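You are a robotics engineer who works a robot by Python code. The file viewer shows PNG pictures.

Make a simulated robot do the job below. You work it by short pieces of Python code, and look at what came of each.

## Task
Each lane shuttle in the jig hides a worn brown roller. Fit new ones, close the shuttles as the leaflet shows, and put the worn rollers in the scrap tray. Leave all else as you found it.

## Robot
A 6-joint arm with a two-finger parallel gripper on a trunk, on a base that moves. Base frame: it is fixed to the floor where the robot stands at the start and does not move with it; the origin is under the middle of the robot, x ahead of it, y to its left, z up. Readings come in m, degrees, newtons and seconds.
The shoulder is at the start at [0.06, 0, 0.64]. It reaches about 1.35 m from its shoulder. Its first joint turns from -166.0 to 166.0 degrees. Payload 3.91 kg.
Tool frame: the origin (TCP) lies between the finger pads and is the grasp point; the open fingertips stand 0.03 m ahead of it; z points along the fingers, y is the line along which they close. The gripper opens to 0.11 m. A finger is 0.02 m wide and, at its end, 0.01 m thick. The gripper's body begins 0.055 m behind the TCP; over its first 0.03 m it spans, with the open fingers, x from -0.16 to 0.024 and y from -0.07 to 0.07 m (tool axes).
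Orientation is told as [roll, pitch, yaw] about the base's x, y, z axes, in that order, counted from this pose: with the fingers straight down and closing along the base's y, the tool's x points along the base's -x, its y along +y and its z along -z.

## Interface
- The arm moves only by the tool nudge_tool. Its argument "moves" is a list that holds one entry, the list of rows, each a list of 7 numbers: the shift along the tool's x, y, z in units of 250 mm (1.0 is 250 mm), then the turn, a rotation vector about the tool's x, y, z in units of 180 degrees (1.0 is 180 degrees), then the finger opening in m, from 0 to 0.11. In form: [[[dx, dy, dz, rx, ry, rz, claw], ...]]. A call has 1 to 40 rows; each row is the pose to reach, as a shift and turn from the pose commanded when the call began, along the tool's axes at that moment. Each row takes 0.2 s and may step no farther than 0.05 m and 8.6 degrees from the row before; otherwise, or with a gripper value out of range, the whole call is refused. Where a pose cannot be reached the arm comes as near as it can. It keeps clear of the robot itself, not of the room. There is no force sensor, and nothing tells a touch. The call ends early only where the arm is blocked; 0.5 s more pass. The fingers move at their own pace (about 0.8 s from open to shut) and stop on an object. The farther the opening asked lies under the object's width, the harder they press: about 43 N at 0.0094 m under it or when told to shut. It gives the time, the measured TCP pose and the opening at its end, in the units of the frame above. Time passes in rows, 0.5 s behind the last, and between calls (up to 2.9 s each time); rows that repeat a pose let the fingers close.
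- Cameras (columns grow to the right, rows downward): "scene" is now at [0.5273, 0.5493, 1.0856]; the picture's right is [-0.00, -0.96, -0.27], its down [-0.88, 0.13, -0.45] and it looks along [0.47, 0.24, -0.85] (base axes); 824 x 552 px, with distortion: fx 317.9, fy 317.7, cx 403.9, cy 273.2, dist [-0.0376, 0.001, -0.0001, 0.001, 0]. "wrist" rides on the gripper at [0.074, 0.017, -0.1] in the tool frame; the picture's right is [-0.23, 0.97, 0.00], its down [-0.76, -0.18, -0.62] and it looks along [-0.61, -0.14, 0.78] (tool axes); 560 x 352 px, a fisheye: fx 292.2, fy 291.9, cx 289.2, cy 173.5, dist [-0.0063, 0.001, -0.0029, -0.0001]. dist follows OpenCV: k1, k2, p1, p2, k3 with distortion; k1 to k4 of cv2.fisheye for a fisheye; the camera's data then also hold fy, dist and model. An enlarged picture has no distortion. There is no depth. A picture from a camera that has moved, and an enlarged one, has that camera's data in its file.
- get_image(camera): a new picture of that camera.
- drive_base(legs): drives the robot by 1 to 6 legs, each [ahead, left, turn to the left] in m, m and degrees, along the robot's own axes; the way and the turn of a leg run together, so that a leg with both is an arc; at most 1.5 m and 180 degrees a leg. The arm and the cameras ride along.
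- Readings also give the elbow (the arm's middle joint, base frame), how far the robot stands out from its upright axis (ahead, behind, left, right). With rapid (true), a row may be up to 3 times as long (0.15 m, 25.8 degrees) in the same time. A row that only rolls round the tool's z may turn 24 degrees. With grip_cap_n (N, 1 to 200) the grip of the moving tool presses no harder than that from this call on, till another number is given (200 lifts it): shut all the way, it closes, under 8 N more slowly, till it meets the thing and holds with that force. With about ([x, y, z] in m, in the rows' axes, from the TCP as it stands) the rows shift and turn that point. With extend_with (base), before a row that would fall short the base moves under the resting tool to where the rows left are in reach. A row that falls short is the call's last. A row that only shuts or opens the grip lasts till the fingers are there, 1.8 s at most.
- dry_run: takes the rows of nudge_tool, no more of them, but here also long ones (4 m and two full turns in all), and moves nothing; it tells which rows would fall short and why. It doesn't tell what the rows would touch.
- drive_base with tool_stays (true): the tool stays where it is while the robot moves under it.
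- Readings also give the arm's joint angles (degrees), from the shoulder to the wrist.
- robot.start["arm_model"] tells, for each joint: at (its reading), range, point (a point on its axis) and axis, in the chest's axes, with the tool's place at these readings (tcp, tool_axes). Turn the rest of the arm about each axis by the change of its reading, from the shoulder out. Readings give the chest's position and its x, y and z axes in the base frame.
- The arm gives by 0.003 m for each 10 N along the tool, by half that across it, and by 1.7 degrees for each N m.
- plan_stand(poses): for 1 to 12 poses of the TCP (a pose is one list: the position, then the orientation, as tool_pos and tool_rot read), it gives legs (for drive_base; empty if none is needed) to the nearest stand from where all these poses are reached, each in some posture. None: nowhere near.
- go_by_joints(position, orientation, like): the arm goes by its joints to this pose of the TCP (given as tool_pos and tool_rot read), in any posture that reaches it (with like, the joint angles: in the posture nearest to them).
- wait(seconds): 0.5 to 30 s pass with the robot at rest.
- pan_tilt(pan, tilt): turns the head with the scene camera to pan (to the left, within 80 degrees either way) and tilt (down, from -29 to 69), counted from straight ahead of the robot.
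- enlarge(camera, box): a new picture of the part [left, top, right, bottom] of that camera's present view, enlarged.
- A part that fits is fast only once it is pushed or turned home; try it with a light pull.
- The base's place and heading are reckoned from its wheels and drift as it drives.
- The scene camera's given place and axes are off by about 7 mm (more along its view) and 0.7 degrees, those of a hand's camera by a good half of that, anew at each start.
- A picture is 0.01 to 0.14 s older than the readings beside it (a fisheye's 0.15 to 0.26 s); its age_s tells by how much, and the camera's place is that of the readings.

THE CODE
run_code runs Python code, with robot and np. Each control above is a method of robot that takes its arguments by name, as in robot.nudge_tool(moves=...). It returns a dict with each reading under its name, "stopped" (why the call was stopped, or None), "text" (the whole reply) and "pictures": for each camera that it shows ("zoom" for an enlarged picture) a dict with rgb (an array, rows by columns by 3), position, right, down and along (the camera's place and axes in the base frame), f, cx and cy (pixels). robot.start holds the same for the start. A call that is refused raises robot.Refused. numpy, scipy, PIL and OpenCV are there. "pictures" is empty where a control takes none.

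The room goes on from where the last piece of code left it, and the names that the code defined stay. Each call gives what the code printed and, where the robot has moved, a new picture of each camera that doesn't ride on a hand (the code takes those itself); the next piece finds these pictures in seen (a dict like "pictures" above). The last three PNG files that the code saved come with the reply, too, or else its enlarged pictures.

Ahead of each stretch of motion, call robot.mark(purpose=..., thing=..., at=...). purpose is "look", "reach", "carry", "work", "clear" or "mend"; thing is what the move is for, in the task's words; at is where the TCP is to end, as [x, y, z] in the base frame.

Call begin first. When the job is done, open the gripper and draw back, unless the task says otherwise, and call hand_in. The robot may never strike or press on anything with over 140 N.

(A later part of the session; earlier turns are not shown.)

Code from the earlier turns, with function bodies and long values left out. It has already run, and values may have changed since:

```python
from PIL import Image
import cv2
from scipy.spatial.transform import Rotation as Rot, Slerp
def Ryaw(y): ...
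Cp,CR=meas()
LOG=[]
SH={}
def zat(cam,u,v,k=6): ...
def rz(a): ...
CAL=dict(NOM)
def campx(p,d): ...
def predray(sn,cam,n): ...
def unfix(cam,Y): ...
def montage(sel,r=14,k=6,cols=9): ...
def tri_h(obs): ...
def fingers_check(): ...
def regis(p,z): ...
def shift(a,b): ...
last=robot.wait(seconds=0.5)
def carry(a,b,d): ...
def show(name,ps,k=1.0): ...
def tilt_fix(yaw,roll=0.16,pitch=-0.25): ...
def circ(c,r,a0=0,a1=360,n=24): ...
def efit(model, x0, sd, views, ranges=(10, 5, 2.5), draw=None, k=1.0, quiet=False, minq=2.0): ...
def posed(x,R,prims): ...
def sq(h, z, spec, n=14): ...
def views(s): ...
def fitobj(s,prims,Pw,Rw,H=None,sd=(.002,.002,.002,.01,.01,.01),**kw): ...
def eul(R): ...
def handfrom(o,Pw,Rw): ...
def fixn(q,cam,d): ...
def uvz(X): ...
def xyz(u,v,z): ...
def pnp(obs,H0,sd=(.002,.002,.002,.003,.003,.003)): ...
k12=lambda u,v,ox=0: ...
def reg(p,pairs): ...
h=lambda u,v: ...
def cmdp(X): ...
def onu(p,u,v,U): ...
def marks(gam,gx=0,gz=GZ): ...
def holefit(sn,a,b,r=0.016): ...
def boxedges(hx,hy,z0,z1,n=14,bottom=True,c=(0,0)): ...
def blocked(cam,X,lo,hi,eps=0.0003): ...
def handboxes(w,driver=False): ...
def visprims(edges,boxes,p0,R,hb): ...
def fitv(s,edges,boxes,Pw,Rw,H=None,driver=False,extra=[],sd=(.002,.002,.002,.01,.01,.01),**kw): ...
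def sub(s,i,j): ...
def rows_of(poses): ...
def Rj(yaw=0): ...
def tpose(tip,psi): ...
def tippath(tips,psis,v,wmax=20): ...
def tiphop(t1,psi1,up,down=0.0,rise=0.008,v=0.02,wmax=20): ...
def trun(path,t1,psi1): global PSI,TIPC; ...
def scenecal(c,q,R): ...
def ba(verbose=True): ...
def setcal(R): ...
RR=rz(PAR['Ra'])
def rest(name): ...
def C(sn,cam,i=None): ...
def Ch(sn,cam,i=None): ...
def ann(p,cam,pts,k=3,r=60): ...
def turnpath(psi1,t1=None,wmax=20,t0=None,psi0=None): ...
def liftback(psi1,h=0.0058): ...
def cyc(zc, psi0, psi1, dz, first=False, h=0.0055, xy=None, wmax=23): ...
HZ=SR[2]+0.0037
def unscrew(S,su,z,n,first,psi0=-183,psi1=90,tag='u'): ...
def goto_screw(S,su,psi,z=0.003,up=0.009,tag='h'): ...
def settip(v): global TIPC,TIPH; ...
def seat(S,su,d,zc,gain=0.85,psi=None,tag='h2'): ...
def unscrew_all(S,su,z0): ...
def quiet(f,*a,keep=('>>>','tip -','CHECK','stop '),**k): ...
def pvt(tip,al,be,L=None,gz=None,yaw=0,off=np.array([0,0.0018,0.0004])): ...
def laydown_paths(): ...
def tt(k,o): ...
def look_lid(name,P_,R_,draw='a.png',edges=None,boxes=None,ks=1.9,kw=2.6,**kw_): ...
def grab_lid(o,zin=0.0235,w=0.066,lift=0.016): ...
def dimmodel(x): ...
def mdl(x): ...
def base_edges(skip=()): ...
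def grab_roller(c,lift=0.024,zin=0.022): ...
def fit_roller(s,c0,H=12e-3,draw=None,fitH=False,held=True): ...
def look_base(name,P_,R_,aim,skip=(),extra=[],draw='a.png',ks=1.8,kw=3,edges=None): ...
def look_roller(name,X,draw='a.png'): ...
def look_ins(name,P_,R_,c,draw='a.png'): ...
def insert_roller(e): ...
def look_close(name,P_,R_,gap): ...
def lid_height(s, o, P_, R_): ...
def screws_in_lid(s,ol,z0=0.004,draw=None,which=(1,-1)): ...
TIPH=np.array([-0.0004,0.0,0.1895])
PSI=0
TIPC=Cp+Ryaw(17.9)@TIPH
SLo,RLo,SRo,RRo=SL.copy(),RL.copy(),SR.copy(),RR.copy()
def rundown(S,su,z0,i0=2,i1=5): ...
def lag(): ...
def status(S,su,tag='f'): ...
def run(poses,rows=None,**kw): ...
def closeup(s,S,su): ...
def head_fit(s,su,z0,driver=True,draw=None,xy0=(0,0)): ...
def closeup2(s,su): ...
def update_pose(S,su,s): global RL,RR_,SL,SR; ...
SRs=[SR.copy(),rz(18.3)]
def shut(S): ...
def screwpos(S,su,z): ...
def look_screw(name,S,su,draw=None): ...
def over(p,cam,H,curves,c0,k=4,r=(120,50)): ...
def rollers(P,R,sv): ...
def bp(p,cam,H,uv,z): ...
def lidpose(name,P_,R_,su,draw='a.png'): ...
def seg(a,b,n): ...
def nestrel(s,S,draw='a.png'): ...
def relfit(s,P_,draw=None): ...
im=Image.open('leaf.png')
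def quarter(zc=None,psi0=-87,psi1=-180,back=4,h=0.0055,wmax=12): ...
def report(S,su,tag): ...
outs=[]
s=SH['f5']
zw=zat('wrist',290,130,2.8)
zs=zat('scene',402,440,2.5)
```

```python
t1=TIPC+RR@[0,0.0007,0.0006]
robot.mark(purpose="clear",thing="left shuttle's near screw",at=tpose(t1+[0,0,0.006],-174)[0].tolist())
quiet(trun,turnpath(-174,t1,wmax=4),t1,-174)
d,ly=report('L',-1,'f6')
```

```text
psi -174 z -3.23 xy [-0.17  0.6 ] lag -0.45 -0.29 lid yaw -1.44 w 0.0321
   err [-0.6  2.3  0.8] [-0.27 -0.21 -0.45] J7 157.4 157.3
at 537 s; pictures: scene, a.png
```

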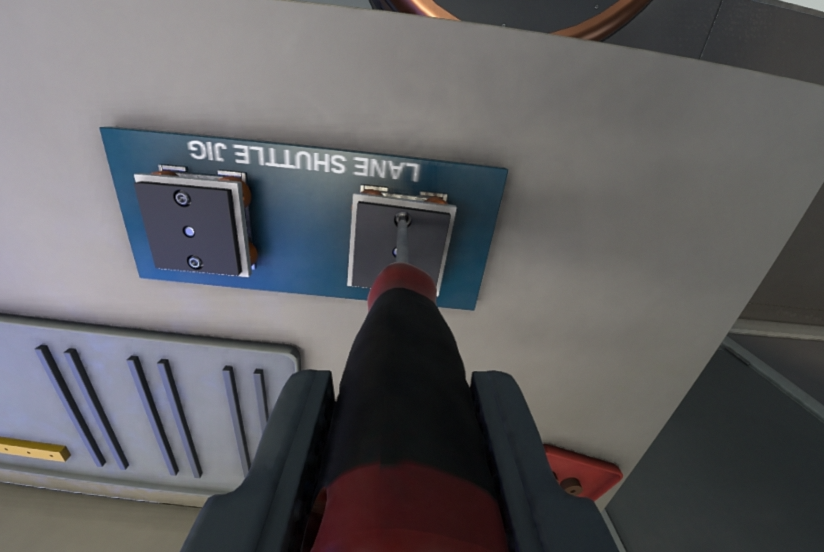

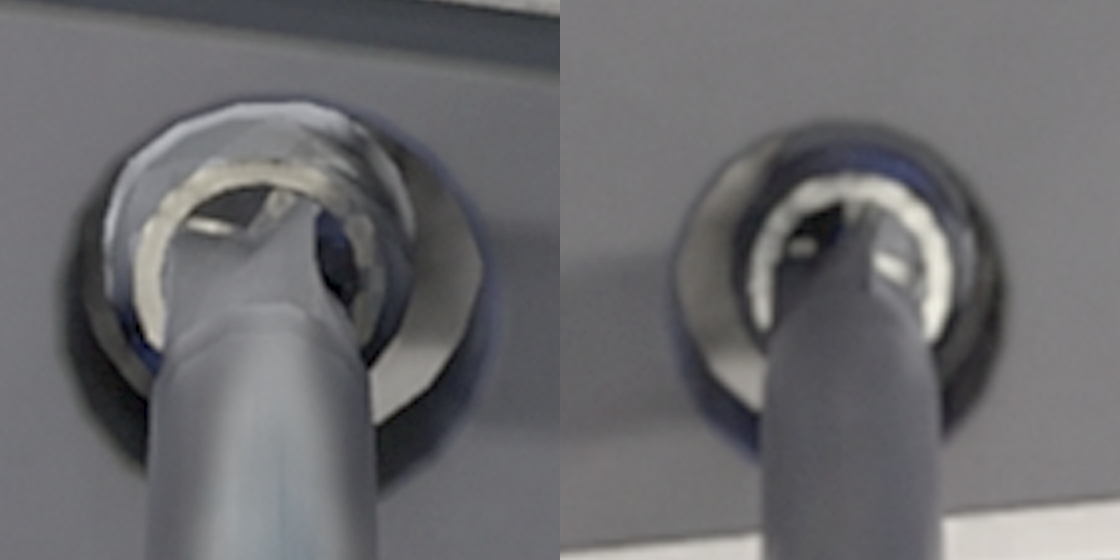

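```python
s=SH['f6']; o=s['o']; TIPH0=TIPH.copy()
def settip(t):
    global TIPH,TIPC
    TIPH=np.array(t,float); TIPC=Cp+Ryaw(17.9+PSI)@TIPH; print('TIPH',np.round(TIPH*1000,2),'TIPC',uvz(TIPC))
settip(o[0]+o[1]@[-0.024,-0.00046,0.0037-0.00221])
SL,RL=xyz(-.0007,.1506,.8555),RR@rz(-1.5); TC=np.array([0.0003,0.0018,0])
def goto_screw(S,su,psi,z=0.003,up=0.009,tag='h'):
    t1=screwpos(S,su,z)-RR@TC
    robot.mark(purpose="reach",thing=("left" if S=='L' else "right")+" shuttle's "+("far" if su>0 else "near")+" screw",at=tpose(t1,psi)[0].tolist())
    ta=TIPC+[0,0,0.004]
    p1=tippath([TIPC,ta],[PSI]*2,0.002)[:-1]
    globals()['TIPC']=ta
    trun(p1+tiphop(t1,psi,up-0.004,down=0.003,rise=0.004,wmax=23),t1,psi)
    return look_screw(tag,S,su,'a.png')
d=goto_screw('L',1,120,z=0.003,up=0.010)
relfit(SH['h'],SL)
s=SH['h']; show('b.png',[s['zs'][0],s['zw'][0]])
```

```text
TIPH [ -0.97   1.08 188.49] TIPC [-0.0247  0.1483  0.8565]
t 541.6 stop None pos [0.5514, 0.7906, 1.0513] rot [-0.3, -0.2, 137.7] w 0.0321 err mm [-0.5  1.8  0.6] deg [ 0.19 -0.   -0.45] J [-2.5, -12.1, 0.0, 104.0, 0.3, 88.0, -135.2]
h hand [0.5491 0.7905 1.0502] [-2.7000e-01 -1.2000e-01  1.3805e+02] vs cmd [-2.8  1.7 -0.4] read [0.5512, 0.7905, 1.051] w 0.0321
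   tip - seated head (u,v,z) mm [-0.95  1.98  3.12]  true-cmd [-0.65  3.78  0.12] lid rot [-2.0000e-02  2.7000e-01 -1.2139e+02]
lid in hand [-11.31  21.8  195.15] nest in hand [-11.33  22.08 195.1 ] lid rel nest [ 0.25  0.12 -0.04] [ 0.12 -0.   -1.58] lid abs [ 0.22  0.05 -1.12] ends z [np.float64(-0.04), np.float64(-0.04)]
at 542 s; pictures: scene, a.png, b.png
```

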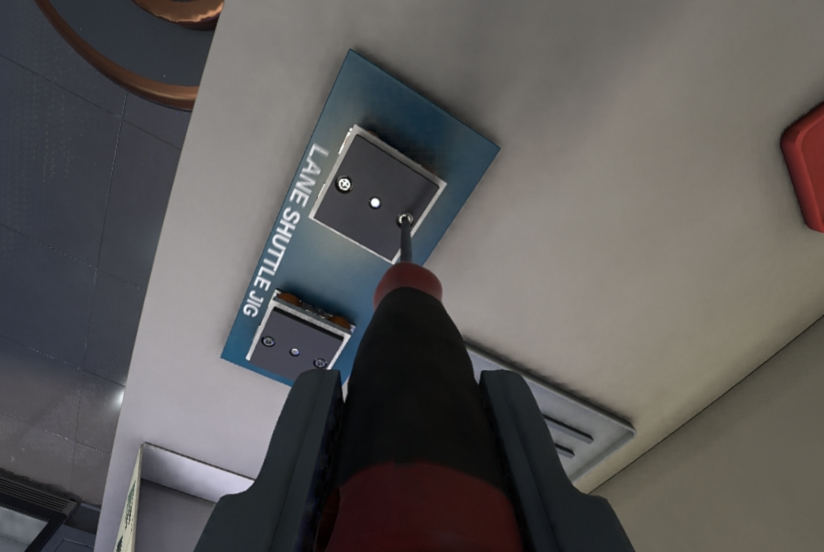

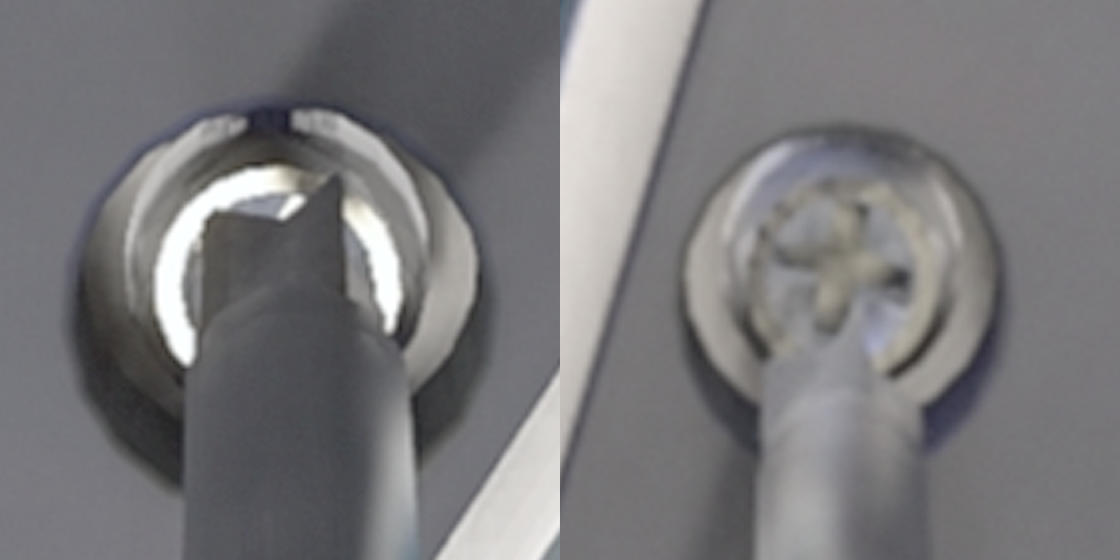

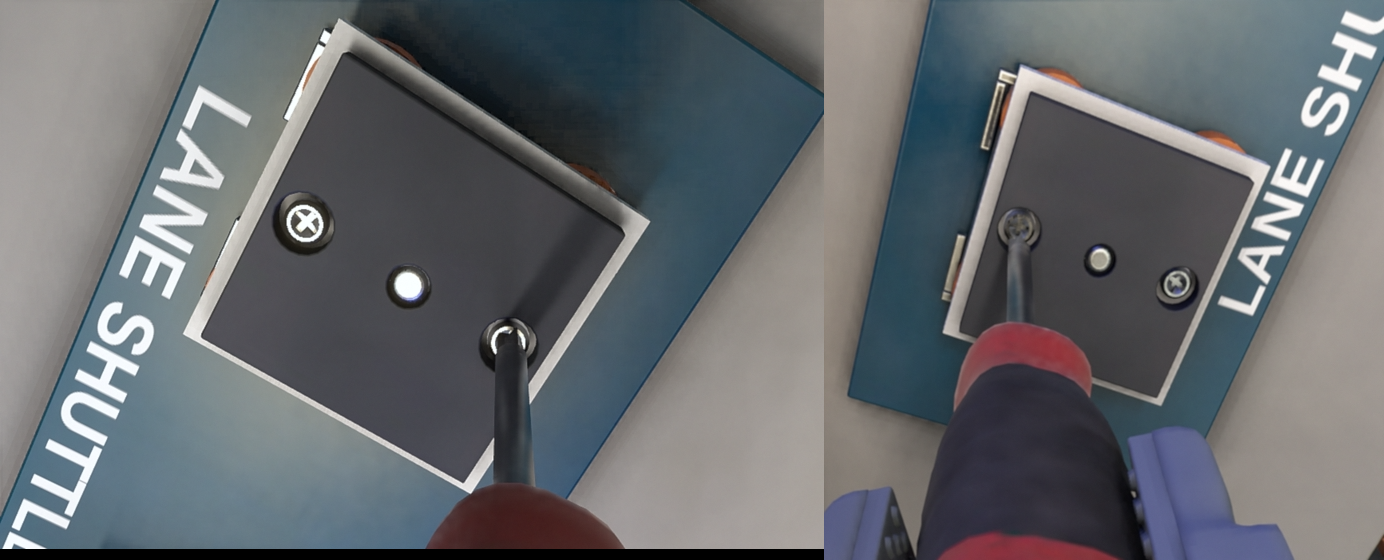

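```python
def tipfit(s,z0=0.160,z1=0.180,draw=None):
    # fit shaft silhouette (radius r) near the tip in both cameras -> xy of the axis in the hand frame
    setcal(s['H'][1]); vs=[('scene',s['ts']),('wrist',s['tw'])]
    def model(x):
        out=[]
        for c,cam in (('s','scene'),('w','wrist')):
            cp=CAL[cam][0]; zz=np.linspace(z0,z1,20); k=zz/0.19
            A=np.stack([x[0]*k,x[1]*k,zz],1); n=np.cross([0,0,1.],A-cp); n/=np.linalg.norm(n,axis=1,keepdims=True)
            for sg in (1,-1): out.append((A+sg*x[2]*n,np.tile([0,0,1.],(20,1)),c))
        return out
    x=efit(model,[TIPH[0],TIPH[1],0.0034],[.002,.002,.0005],vs,ranges=(6,4,2),quiet=True,draw=draw,k=1)
    return x
s=SH['h']; print(np.round(tipfit(s)*1000,2)); print('t1',np.round(tipfit(dict(SH['m2']))*1000,2))
o=s['o']; setcal(s['H'][1]); scr=o[0]+o[1]@[.024,0,.0037]; ax=np.array([TIPH*(1-k/0.19) for k in np.arange(0,0.03,0.003)])
show('a.png',[ann(s['ts'],'scene',[scr,ax,scr],4,70),ann(s['tw'],'wrist',[scr,ax,scr],5,56)])
print(head_fit(s,1,0.0038)[0]*1000)
```

```text
[-0.64  0.93  3.06]
t1 [-1.57  0.34  3.74]
[-0.02339912 -0.15108754  4.03338099]
at 542 s; pictures: a.png
```

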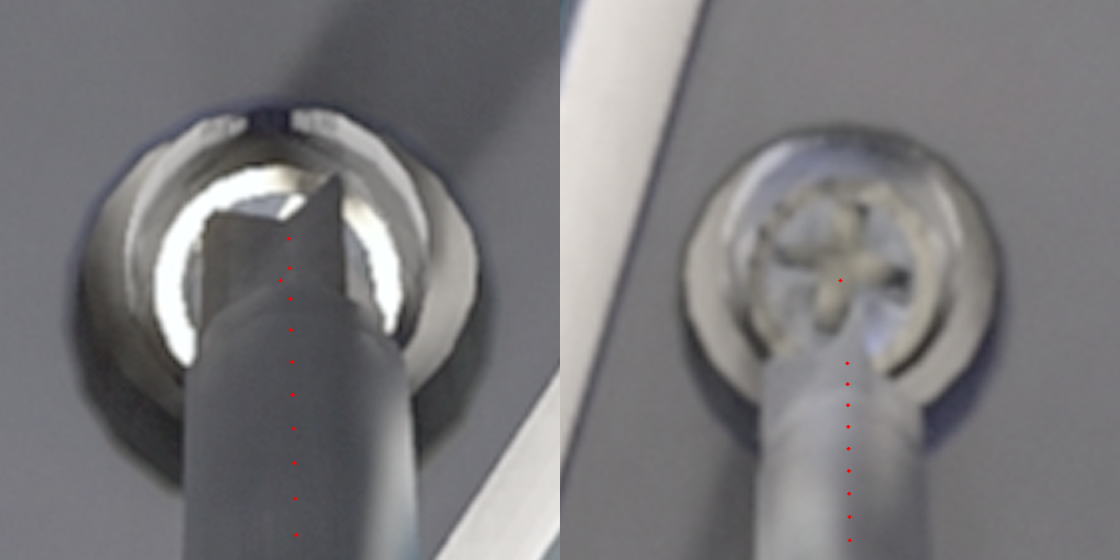

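```python
d=seat('L',1,d,zc=-0.0021-0.0017,gain=0.75,psi=121)
print(lag())
```

```text
t 543.6 stop None pos [0.5517, 0.7903, 1.0461] rot [-0.1, 0.0, 139.0] w 0.0321 err mm [-1.4  2.7  2.2] deg [-0.09 -0.01 -0.15] J [-2.5, -12.0, 0.0, 104.4, 0.1, 87.5, -136.6]
h2 hand [0.5517 0.7898 1.0458] [ 0.0000e+00 -8.0000e-02  1.3909e+02] vs cmd [-1.4  2.2  1.9] read [0.5518, 0.7904, 1.0461] w 0.0321
   tip - seated head (u,v,z) mm [-0.17 -0.23 -1.97]  true-cmd [-0.58  3.05  1.79] lid rot [   0.15    0.17 -122.67]
-0.15
at 544 s; pictures: scene, a.png
```

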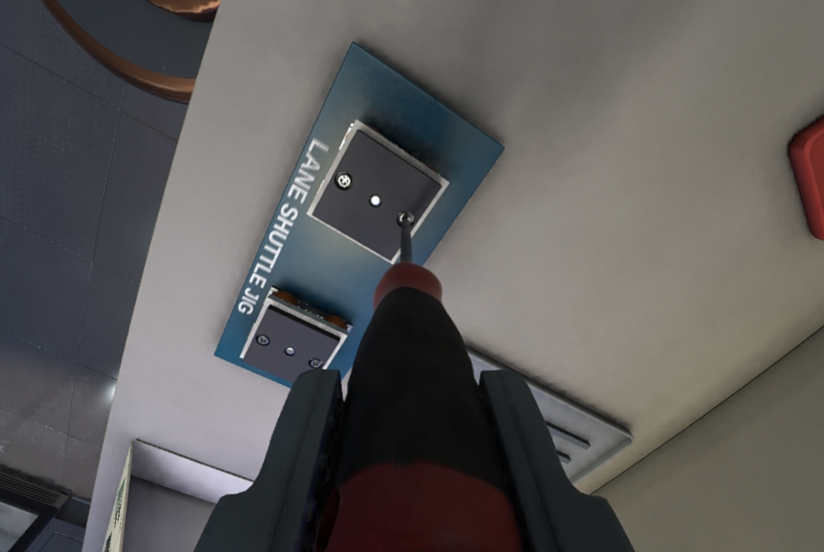

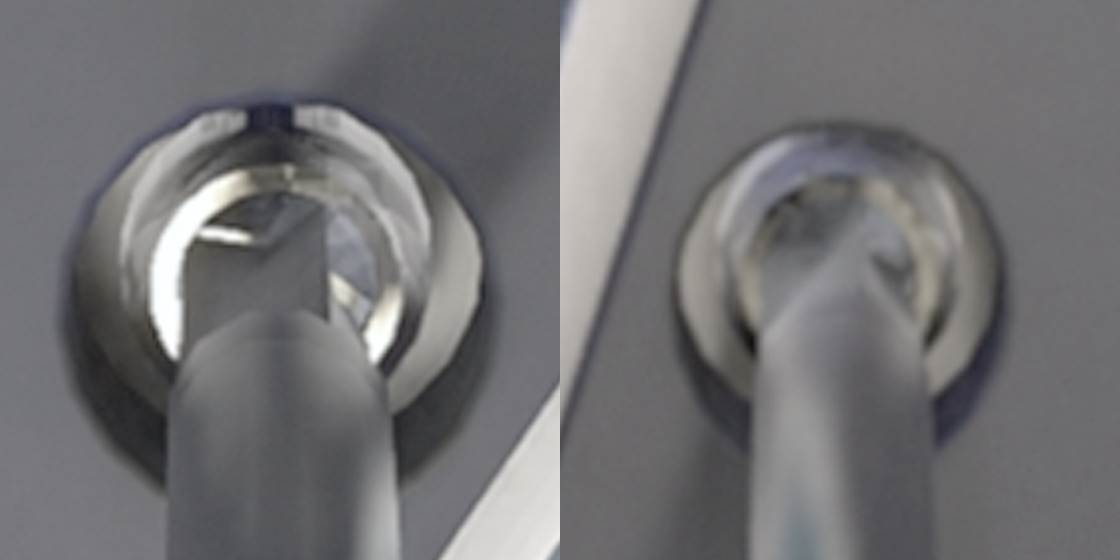

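```python
t1=TIPC+RR@[0,0.0006,0]
quiet(trun,turnpath(4,t1,wmax=12),t1,4)
d,ly=report('L',1,'k1')
def handpic(ks):
    outs=[]
    for k in ks:
        s_=SH[k]
        outs.append(np.vstack([s_['scene']['rgb'][190:552,280:530],cv2.resize(s_['wrist']['rgb'][30:230,220:360],(250,357))]))
    show('b.png',outs,1.3)
handpic(['h2','k1'])
```

```text
psi 4 z -2.85 xy [-0.64  0.61] lag 0.35 0.52 lid yaw -2.24 w 0.0329
   err [-1.   1.5  1.5] [0.02 0.13 0.35] J7 -20.3 -20.3
at 548 s; pictures: scene, a.png, b.png
```

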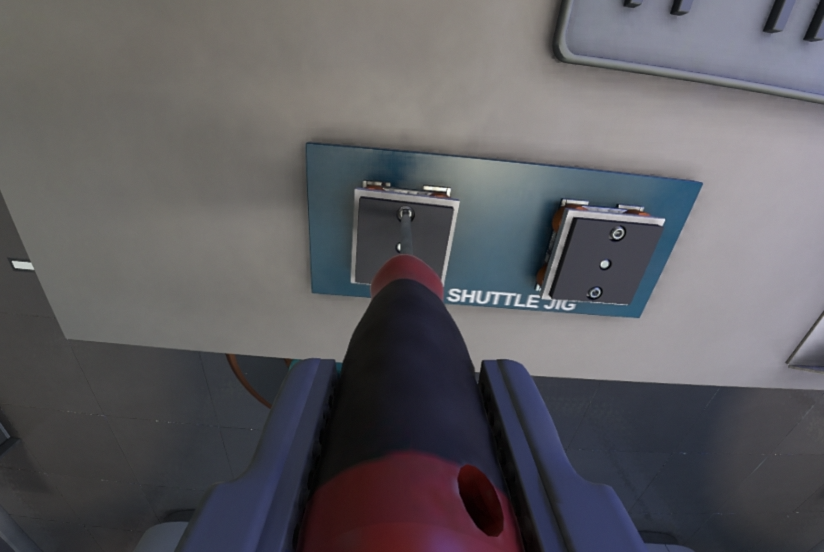

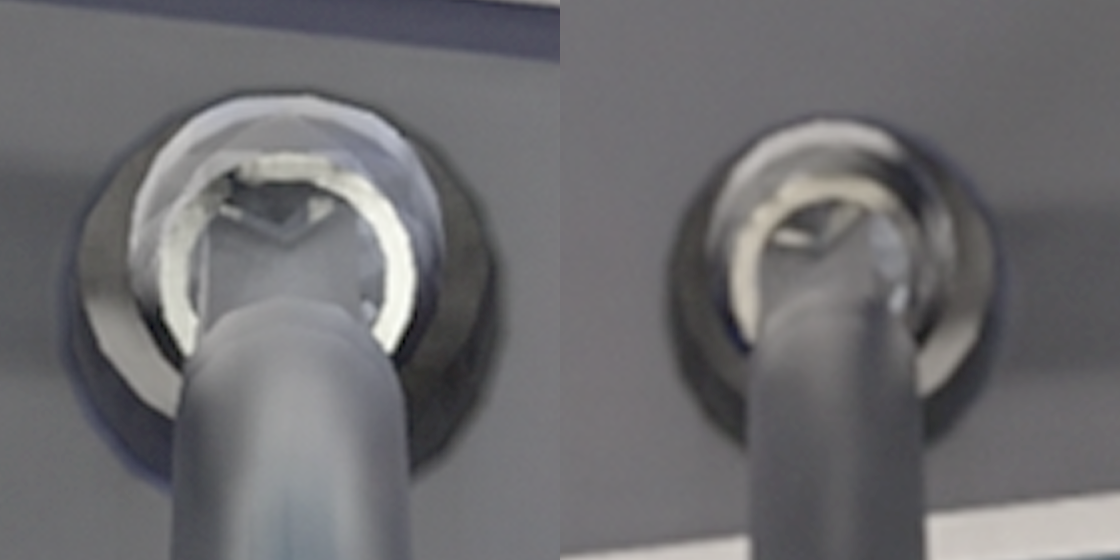

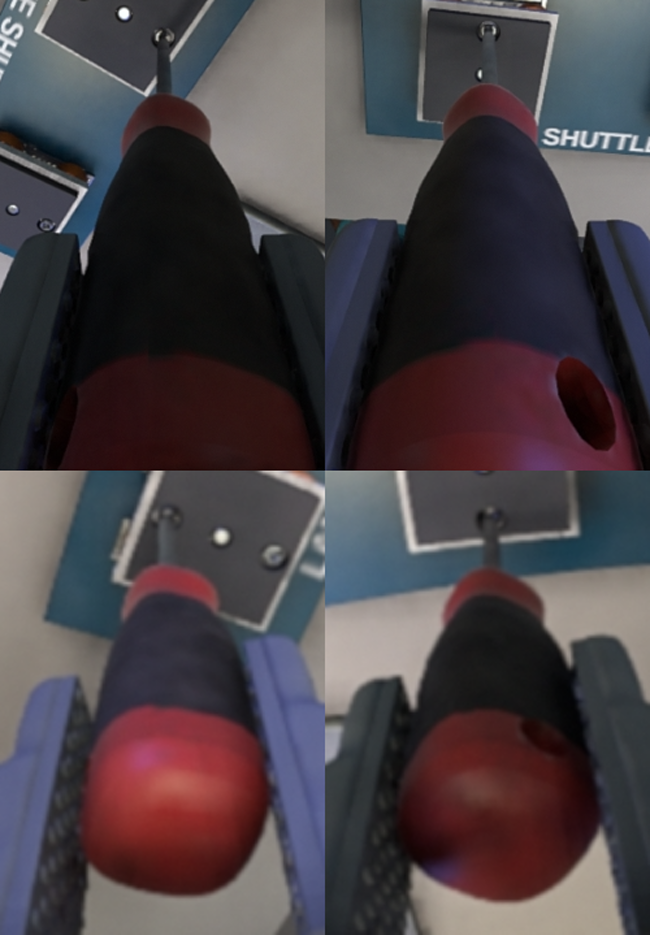

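```python
t1=TIPC+[0,0,-0.0004]
t2=t1+[0,0,0.0008]
path=turnpath(-41,t1,wmax=12)+turnpath(-36,t2,t0=t1,psi0=-41,wmax=4)
quiet(trun,path,t2,-36)
d,ly=report('L',1,'k2'); handpic(['t1','k1','k2']); print(np.round(tipfit(SH['k2'])*1000,2))
```

```text
psi -36 z -2.75 xy [-0.14  0.49] lag 0.15 0.08 lid yaw -1.74 w 0.0313
   err [0.  2.1 0.6] [ 0.12 -0.04  0.05] J7 20.2 20.2
[-0.96  0.8   3.08]
at 550 s; pictures: scene, a.png, b.png
```

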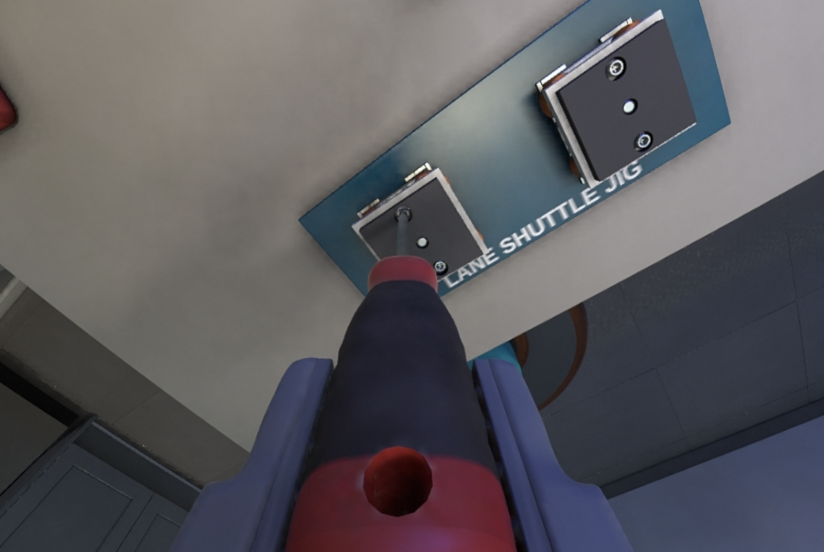

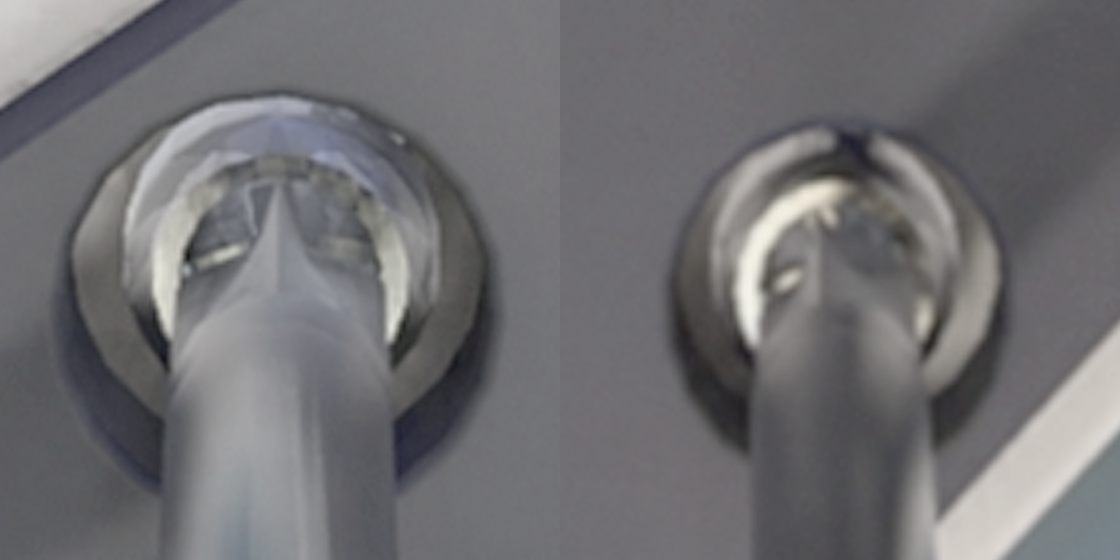

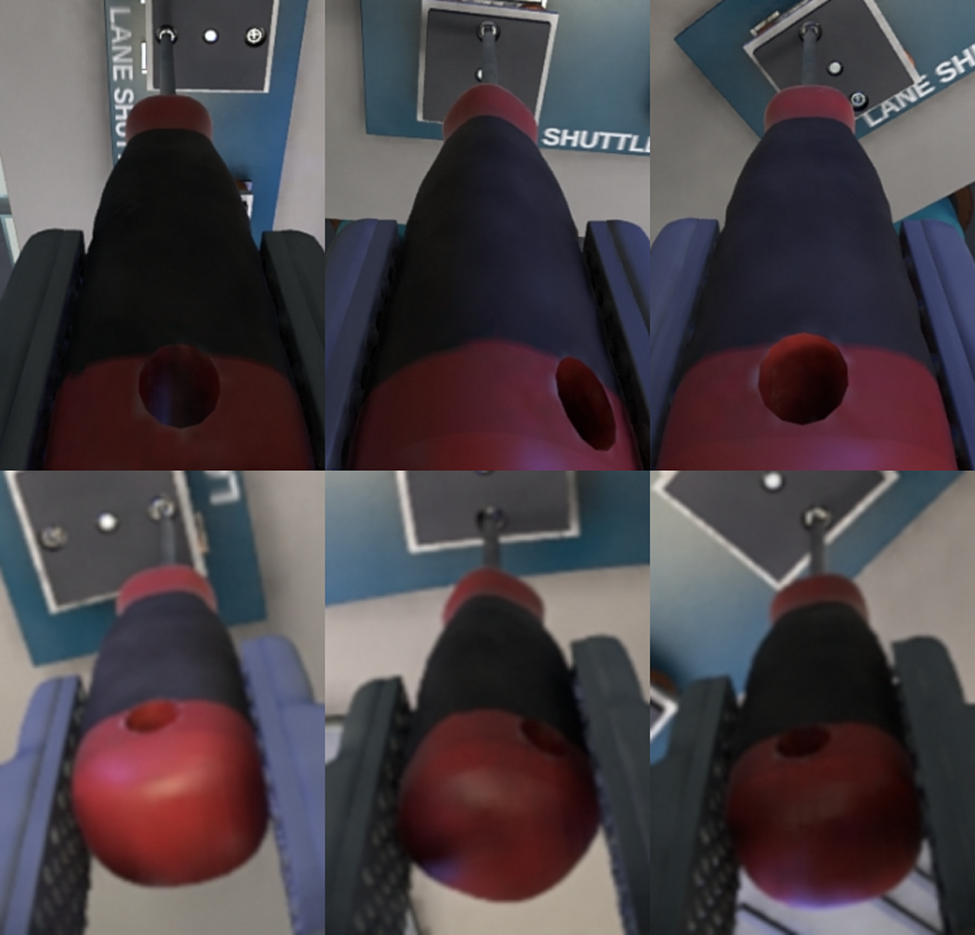

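```python
s=SH['k2']; o=s['o']
settip(o[0]+o[1]@[0.024,-0.00015,0.0037-0.0019])
TC=np.array([0.0002,0.0026,0]); print(uvz(SRs[0]),eul(RR.T@SRs[1]))
def goto_screw(S,su,psi,z=0.003,up=0.009,tag='h',back=0):
    t1=screwpos(S,su,z)-RR@TC
    robot.mark(purpose="reach",thing=("left" if S=='L' else "right")+" shuttle's "+("far" if su>0 else "near")+" screw",at=tpose(t1,psi)[0].tolist())
    ta=TIPC+[0,0,0.004]
    p1=tippath([TIPC,TIPC+[0,0,0.0005],ta],[PSI,PSI+back,PSI+back],0.002,wmax=3)[:-1]
    globals()['TIPC']=ta; globals()['PSI']=PSI+back
    trun(p1+tiphop(t1,psi,up-0.004,down=0.003,rise=0.006,wmax=23),t1,psi)
    return look_screw(tag,S,su,'a.png')
d=goto_screw('R',-1,90,z=0.0065,up=0.013,back=1.5)
s=SH['h']; show('b.png',[s['zs'][0],s['zw'][0]]); print(np.round(tipfit(s)*1000,2))
```

```text
TIPH [ -1.45   0.63 187.63] TIPC [0.0238 0.1467 0.8567]
[0.     0.     0.8555] [0.  0.  0.5]
t 554.3 stop None pos [0.5518, 0.6305, 1.0525] rot [-0.1, 0.0, 108.0] w 0.0313 err mm [-1.   1.2 -0.9] deg [-0.13 -0.04 -0.15] J [16.3, -10.2, 0.0, 102.0, 0.1, 88.0, -124.4]
h hand [0.5511 0.6318 1.054 ] [-7.0000e-02  6.0000e-02  1.0798e+02] vs cmd [-1.7  2.5  0.7] read [0.5517, 0.6307, 1.0525] w 0.0313
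   tip - seated head (u,v,z) mm [-0.13 -0.48  6.45]  true-cmd [ 0.07  2.12 -0.05] lid rot [ 4.500e-01  6.000e-02 -8.971e+01]
[-1.77  0.73  3.04]
at 555 s; pictures: scene, a.png, b.png
```

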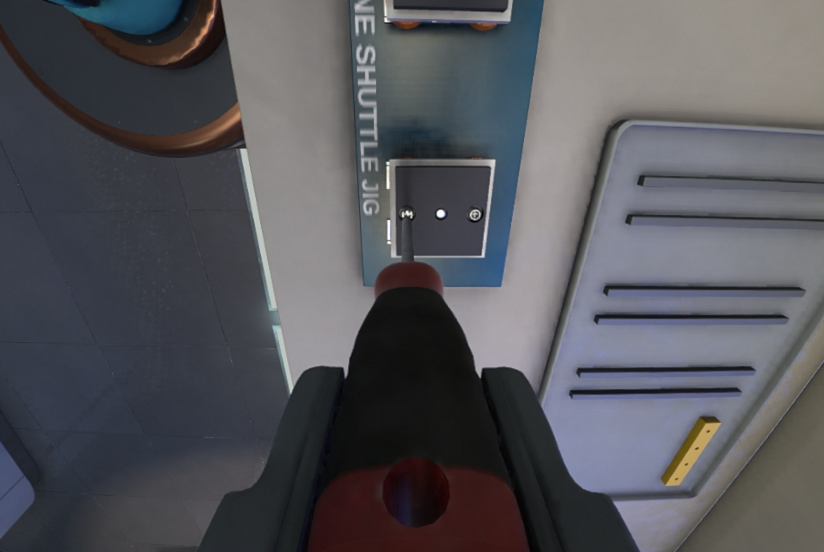

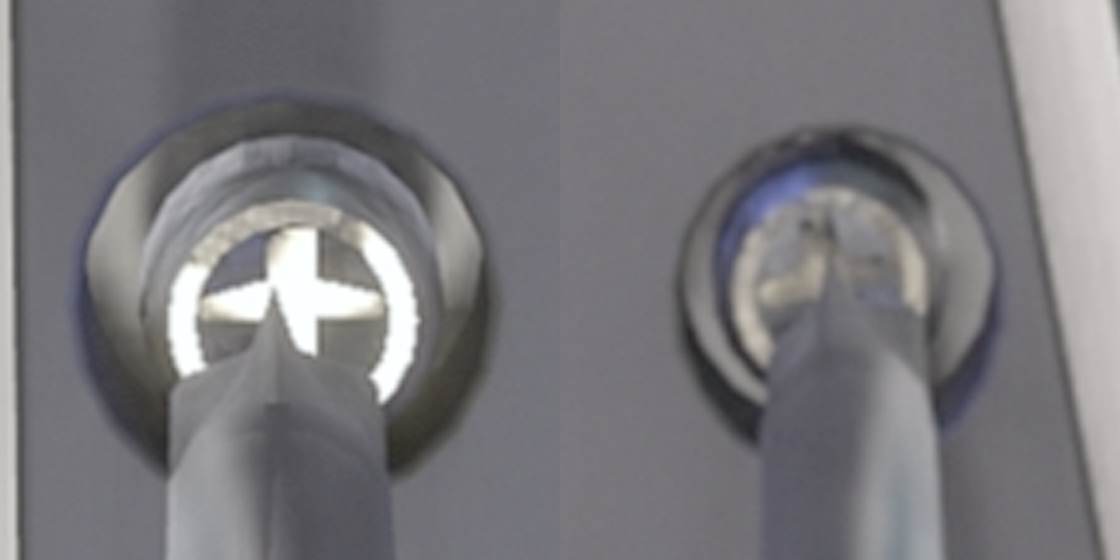

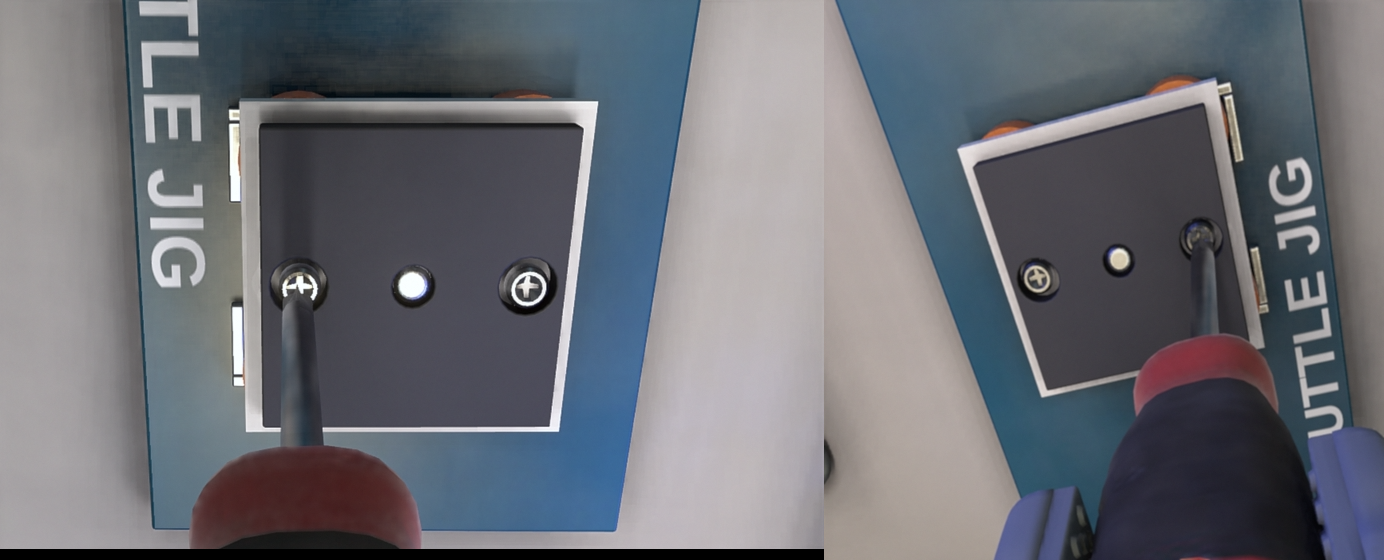

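```python
d=quiet(seat,'R',-1,np.array([-0.0005,-0.0002,0]),0.001-0.0017,gain=0.8)
print(np.round(d*1000,2))
if d[2]<0.0016:
    t1=TIPC+RR@[0,0.0003,-0.0006]; quiet(trun,turnpath(-180,t1,wmax=18),t1,-180)
    d,ly=report('R',-1,'q1')
```

```text
tip - seated head (u,v,z) mm [ 0.21 -0.31  0.47]  true-cmd [0.01 2.13 1.17] lid rot [  0.23   0.1  -89.86]
[ 0.21 -0.31  0.47]
psi -180 z -0.47 xy [ 0.19 -0.19] lag -0.45 -0.51 lid yaw -0.15 w 0.0313
   err [-1.2  2.1  1. ] [-0.07 -0.23 -0.45] J7 146.2 146.3
at 561 s; pictures: scene, a.png
```

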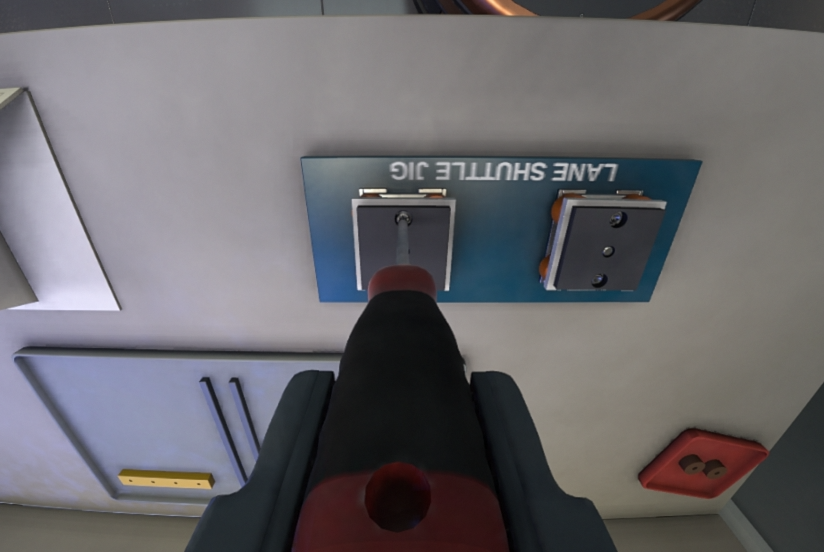

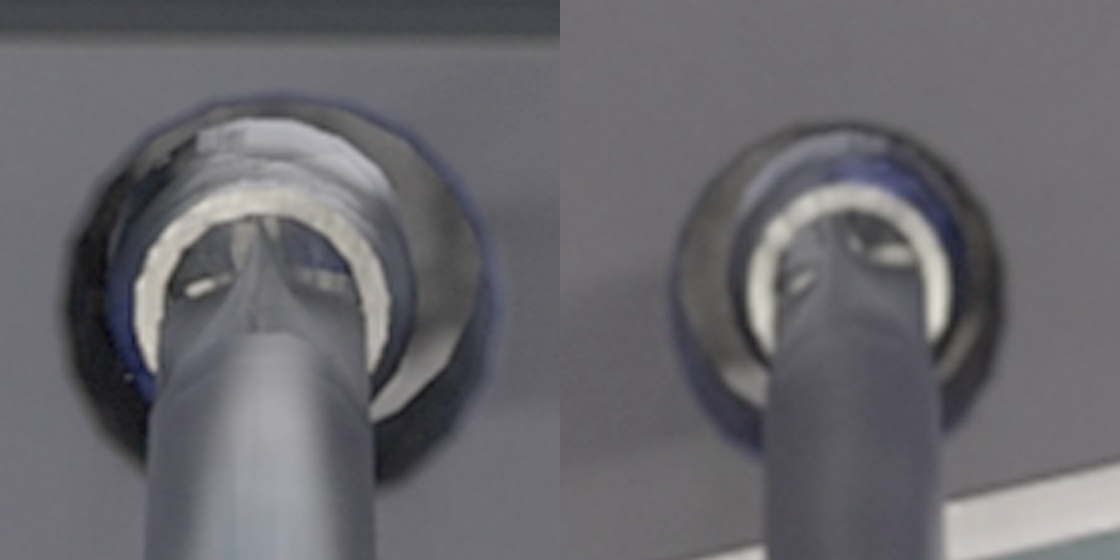

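```python
settip(TIPH-[0,0,0.0006])
d=quiet(rundown,'R',-1,0.00085); print(d,last['width'])
```

```text
TIPH [ -1.45   0.63 187.03] TIPC [-0.0238 -0.0023  0.8585]
   tip - seated head (u,v,z) mm [ 0.05 -0.23 -0.49]  true-cmd [-0.15  1.91  1.56] lid rot [-9.0000e-02  4.0000e-02  1.7982e+02]
   >>> stroke 2 down 1.34 yaw lag -0.35
   tip - seated head (u,v,z) mm [ 0.16 -0.24 -1.08]  true-cmd [-0.04  1.9   1.57] lid rot [-8.0000e-02  1.4000e-01  1.7984e+02]
   >>> stroke 3 down 1.93 yaw lag -0.65
   tip - seated head (u,v,z) mm [ 0.07 -0.13 -1.59]  true-cmd [-0.13  2.01  1.66] lid rot [-1.7000e-01 -3.0000e-02  1.7974e+02]
   >>> stroke 4 down 2.44 yaw lag -0.45
   tip - seated head (u,v,z) mm [ 0.15 -0.02 -2.17]  true-cmd [-0.05  2.12  1.68] lid rot [-8.0000e-02 -3.0000e-02  1.7996e+02]
   >>> stroke 5 down 3.02 yaw lag -0.35
[ 1.54172268e-04 -2.25411416e-05 -2.17089525e-03] 0.0313
at 591 s; pictures: scene, a.png
```

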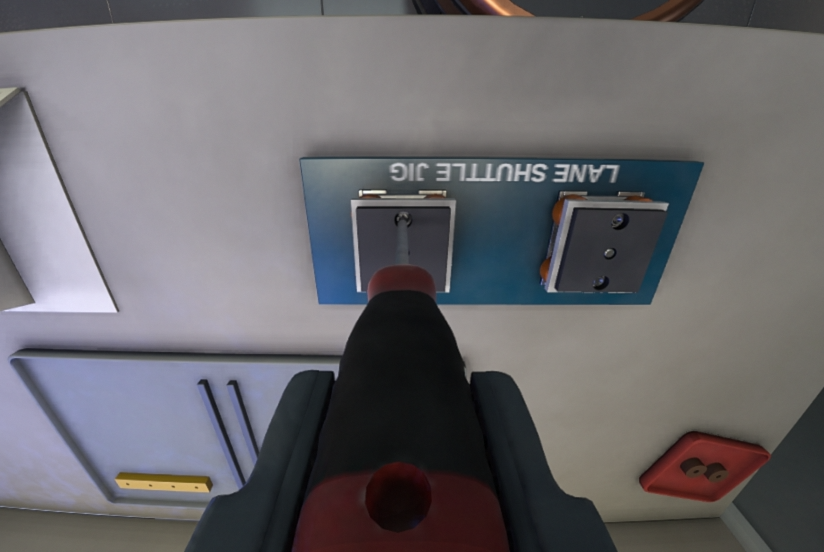

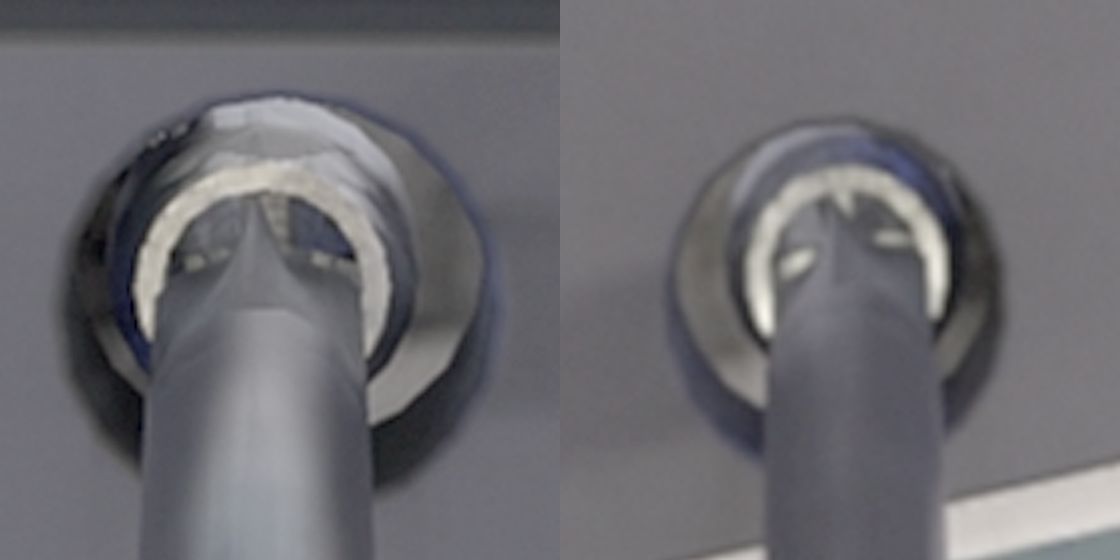

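```python
quiet(cyc,HZ-0.0021-0.0018,93,-180,-0.0003,wmax=20)
d,ly=report('R',-1,'q6'); handpic(['u','q6'])
```

```text
psi -180 z -2.29 xy [0.18 0.19] lag -0.15 -0.07 lid yaw -1.73 w 0.0313
   err [-2.1  2.5  1.5] [ 0.18 -0.05  0.05] J7 145.6 145.7
at 599 s; pictures: scene, a.png, b.png
```

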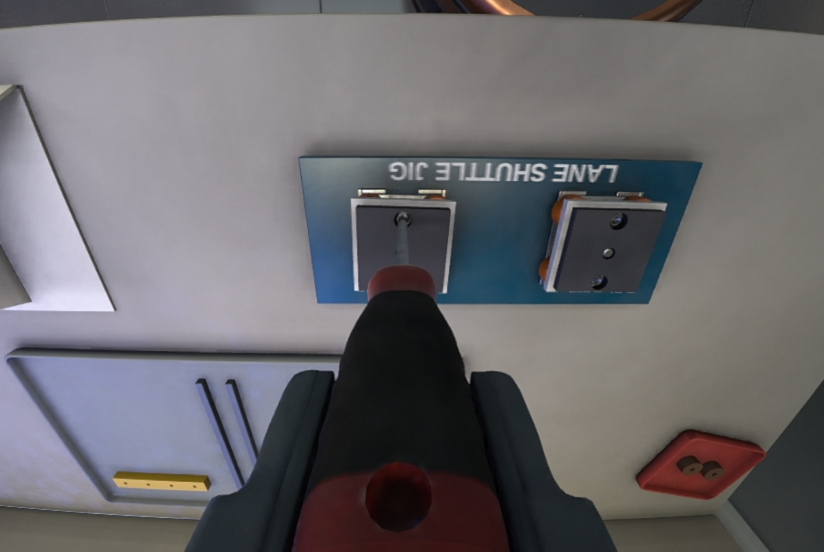

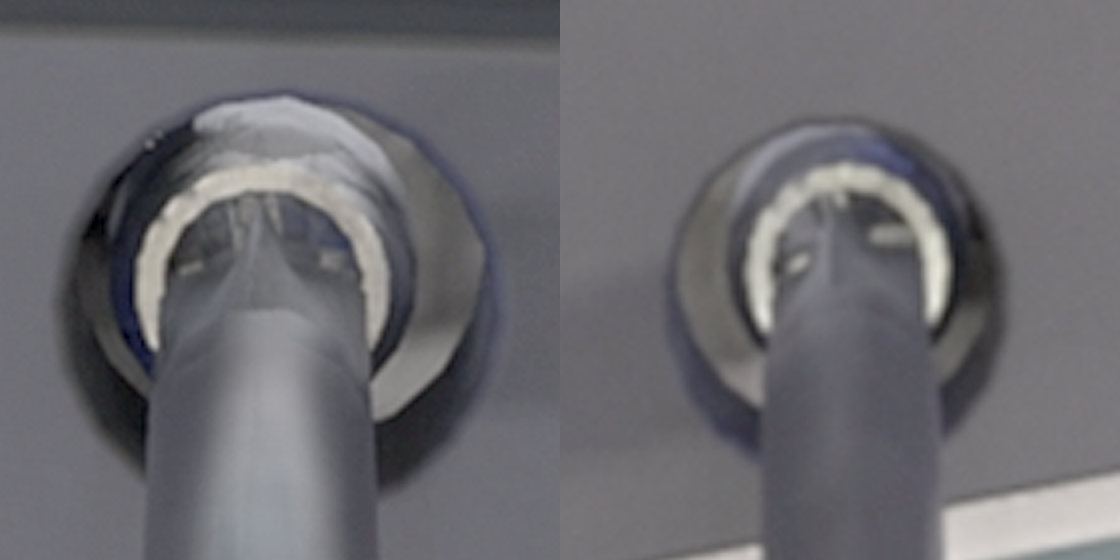

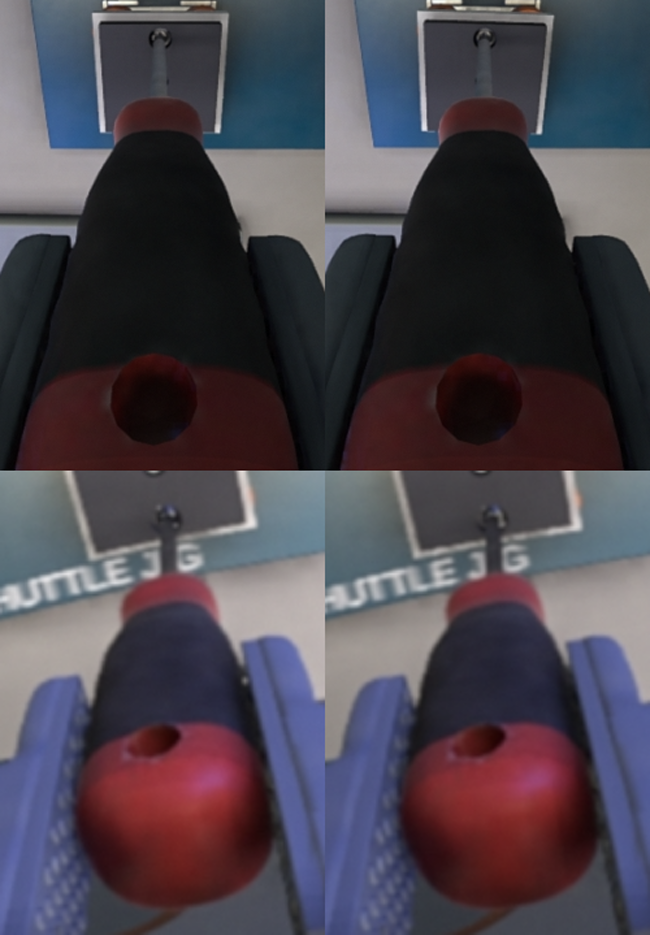

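```python
quiet(quarter,None,3,-105,back=5,wmax=12)
d,ly=report('R',-1,'q7'); handpic(['q6','q7'])
```

```text
psi -105 z -2.48 xy [ 0.53 -0.09] lag -0.25 -0.35 lid yaw -1.59 w 0.0298
   err [-1.2  2.5  2.4] [ 0.15 -0.23 -0.35] J7 70.9 70.9
at 607 s; pictures: scene, a.png, b.png
```

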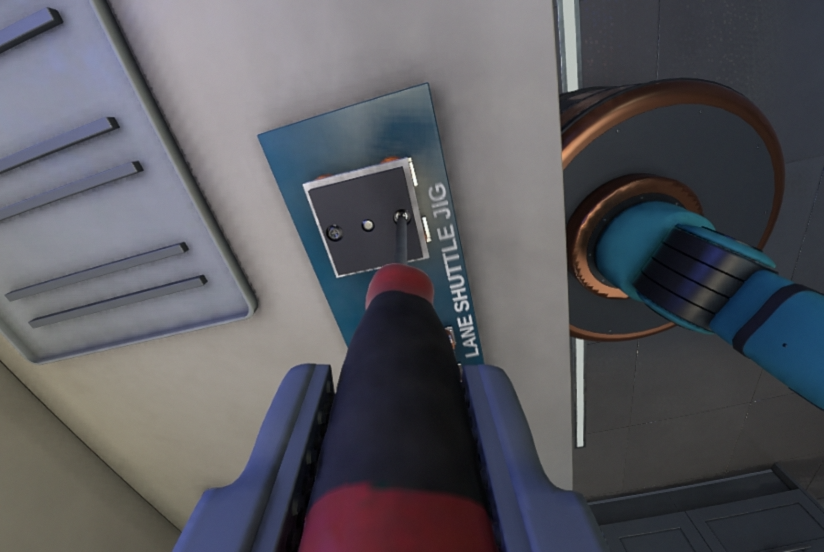

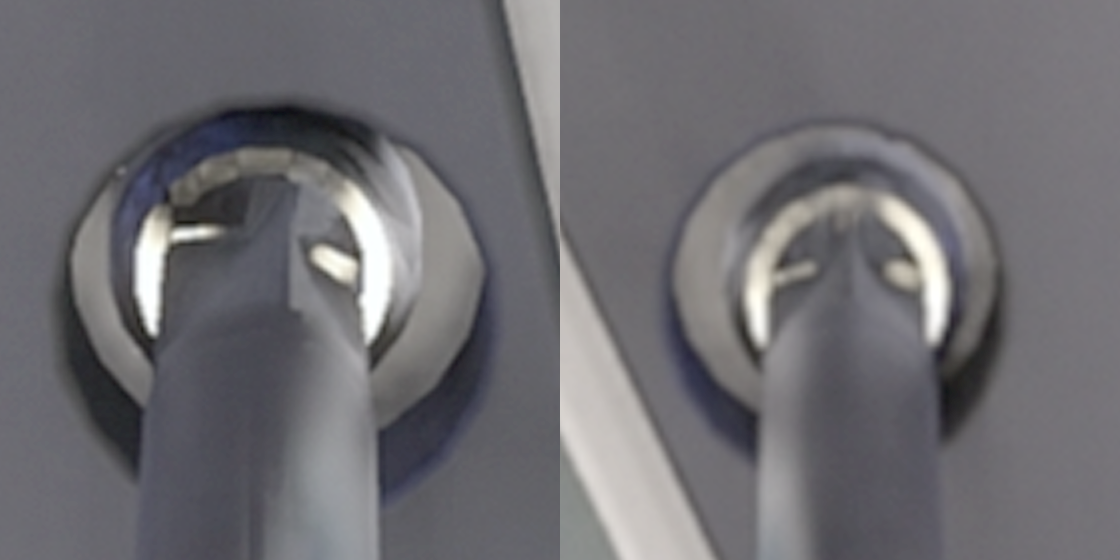

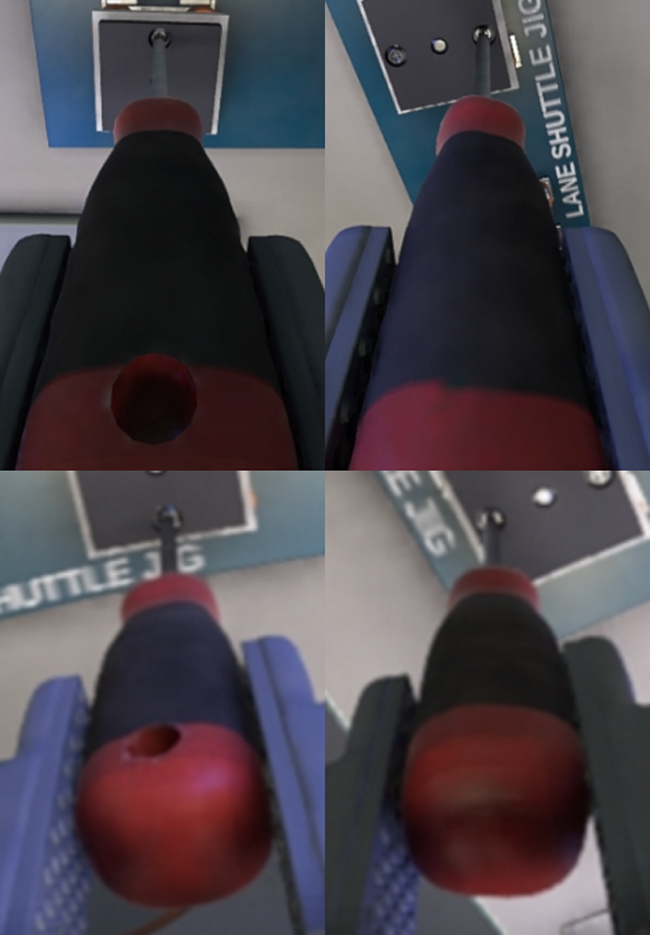

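```python
t1=TIPC.copy(); t2=t1+[0,0,0.0008]
path=turnpath(-120,t1,wmax=8)+turnpath(-116,t2,t0=t1,psi0=-120,wmax=4)
quiet(trun,path,t2,-116)
d,ly=report('R',-1,'q8'); handpic(['q6','q7','q8']); print(np.round(tipfit(SH['q8'])*1000,2), np.round(head_fit(SH['q8'],-1,0.0037)[0]*1000,2))
```

```text
psi -116 z -3.1 xy [ 0.41 -0.69] lag -0.65 -0.65 lid yaw -1.03 w 0.0291
   err [-1.2  2.6  1.5] [-0.09 -0.16 -0.65] J7 82.4 82.4
[0.24 0.48 3.09] [ 0.28 -0.41  3.93]
at 609 s; pictures: scene, a.png, b.png
```

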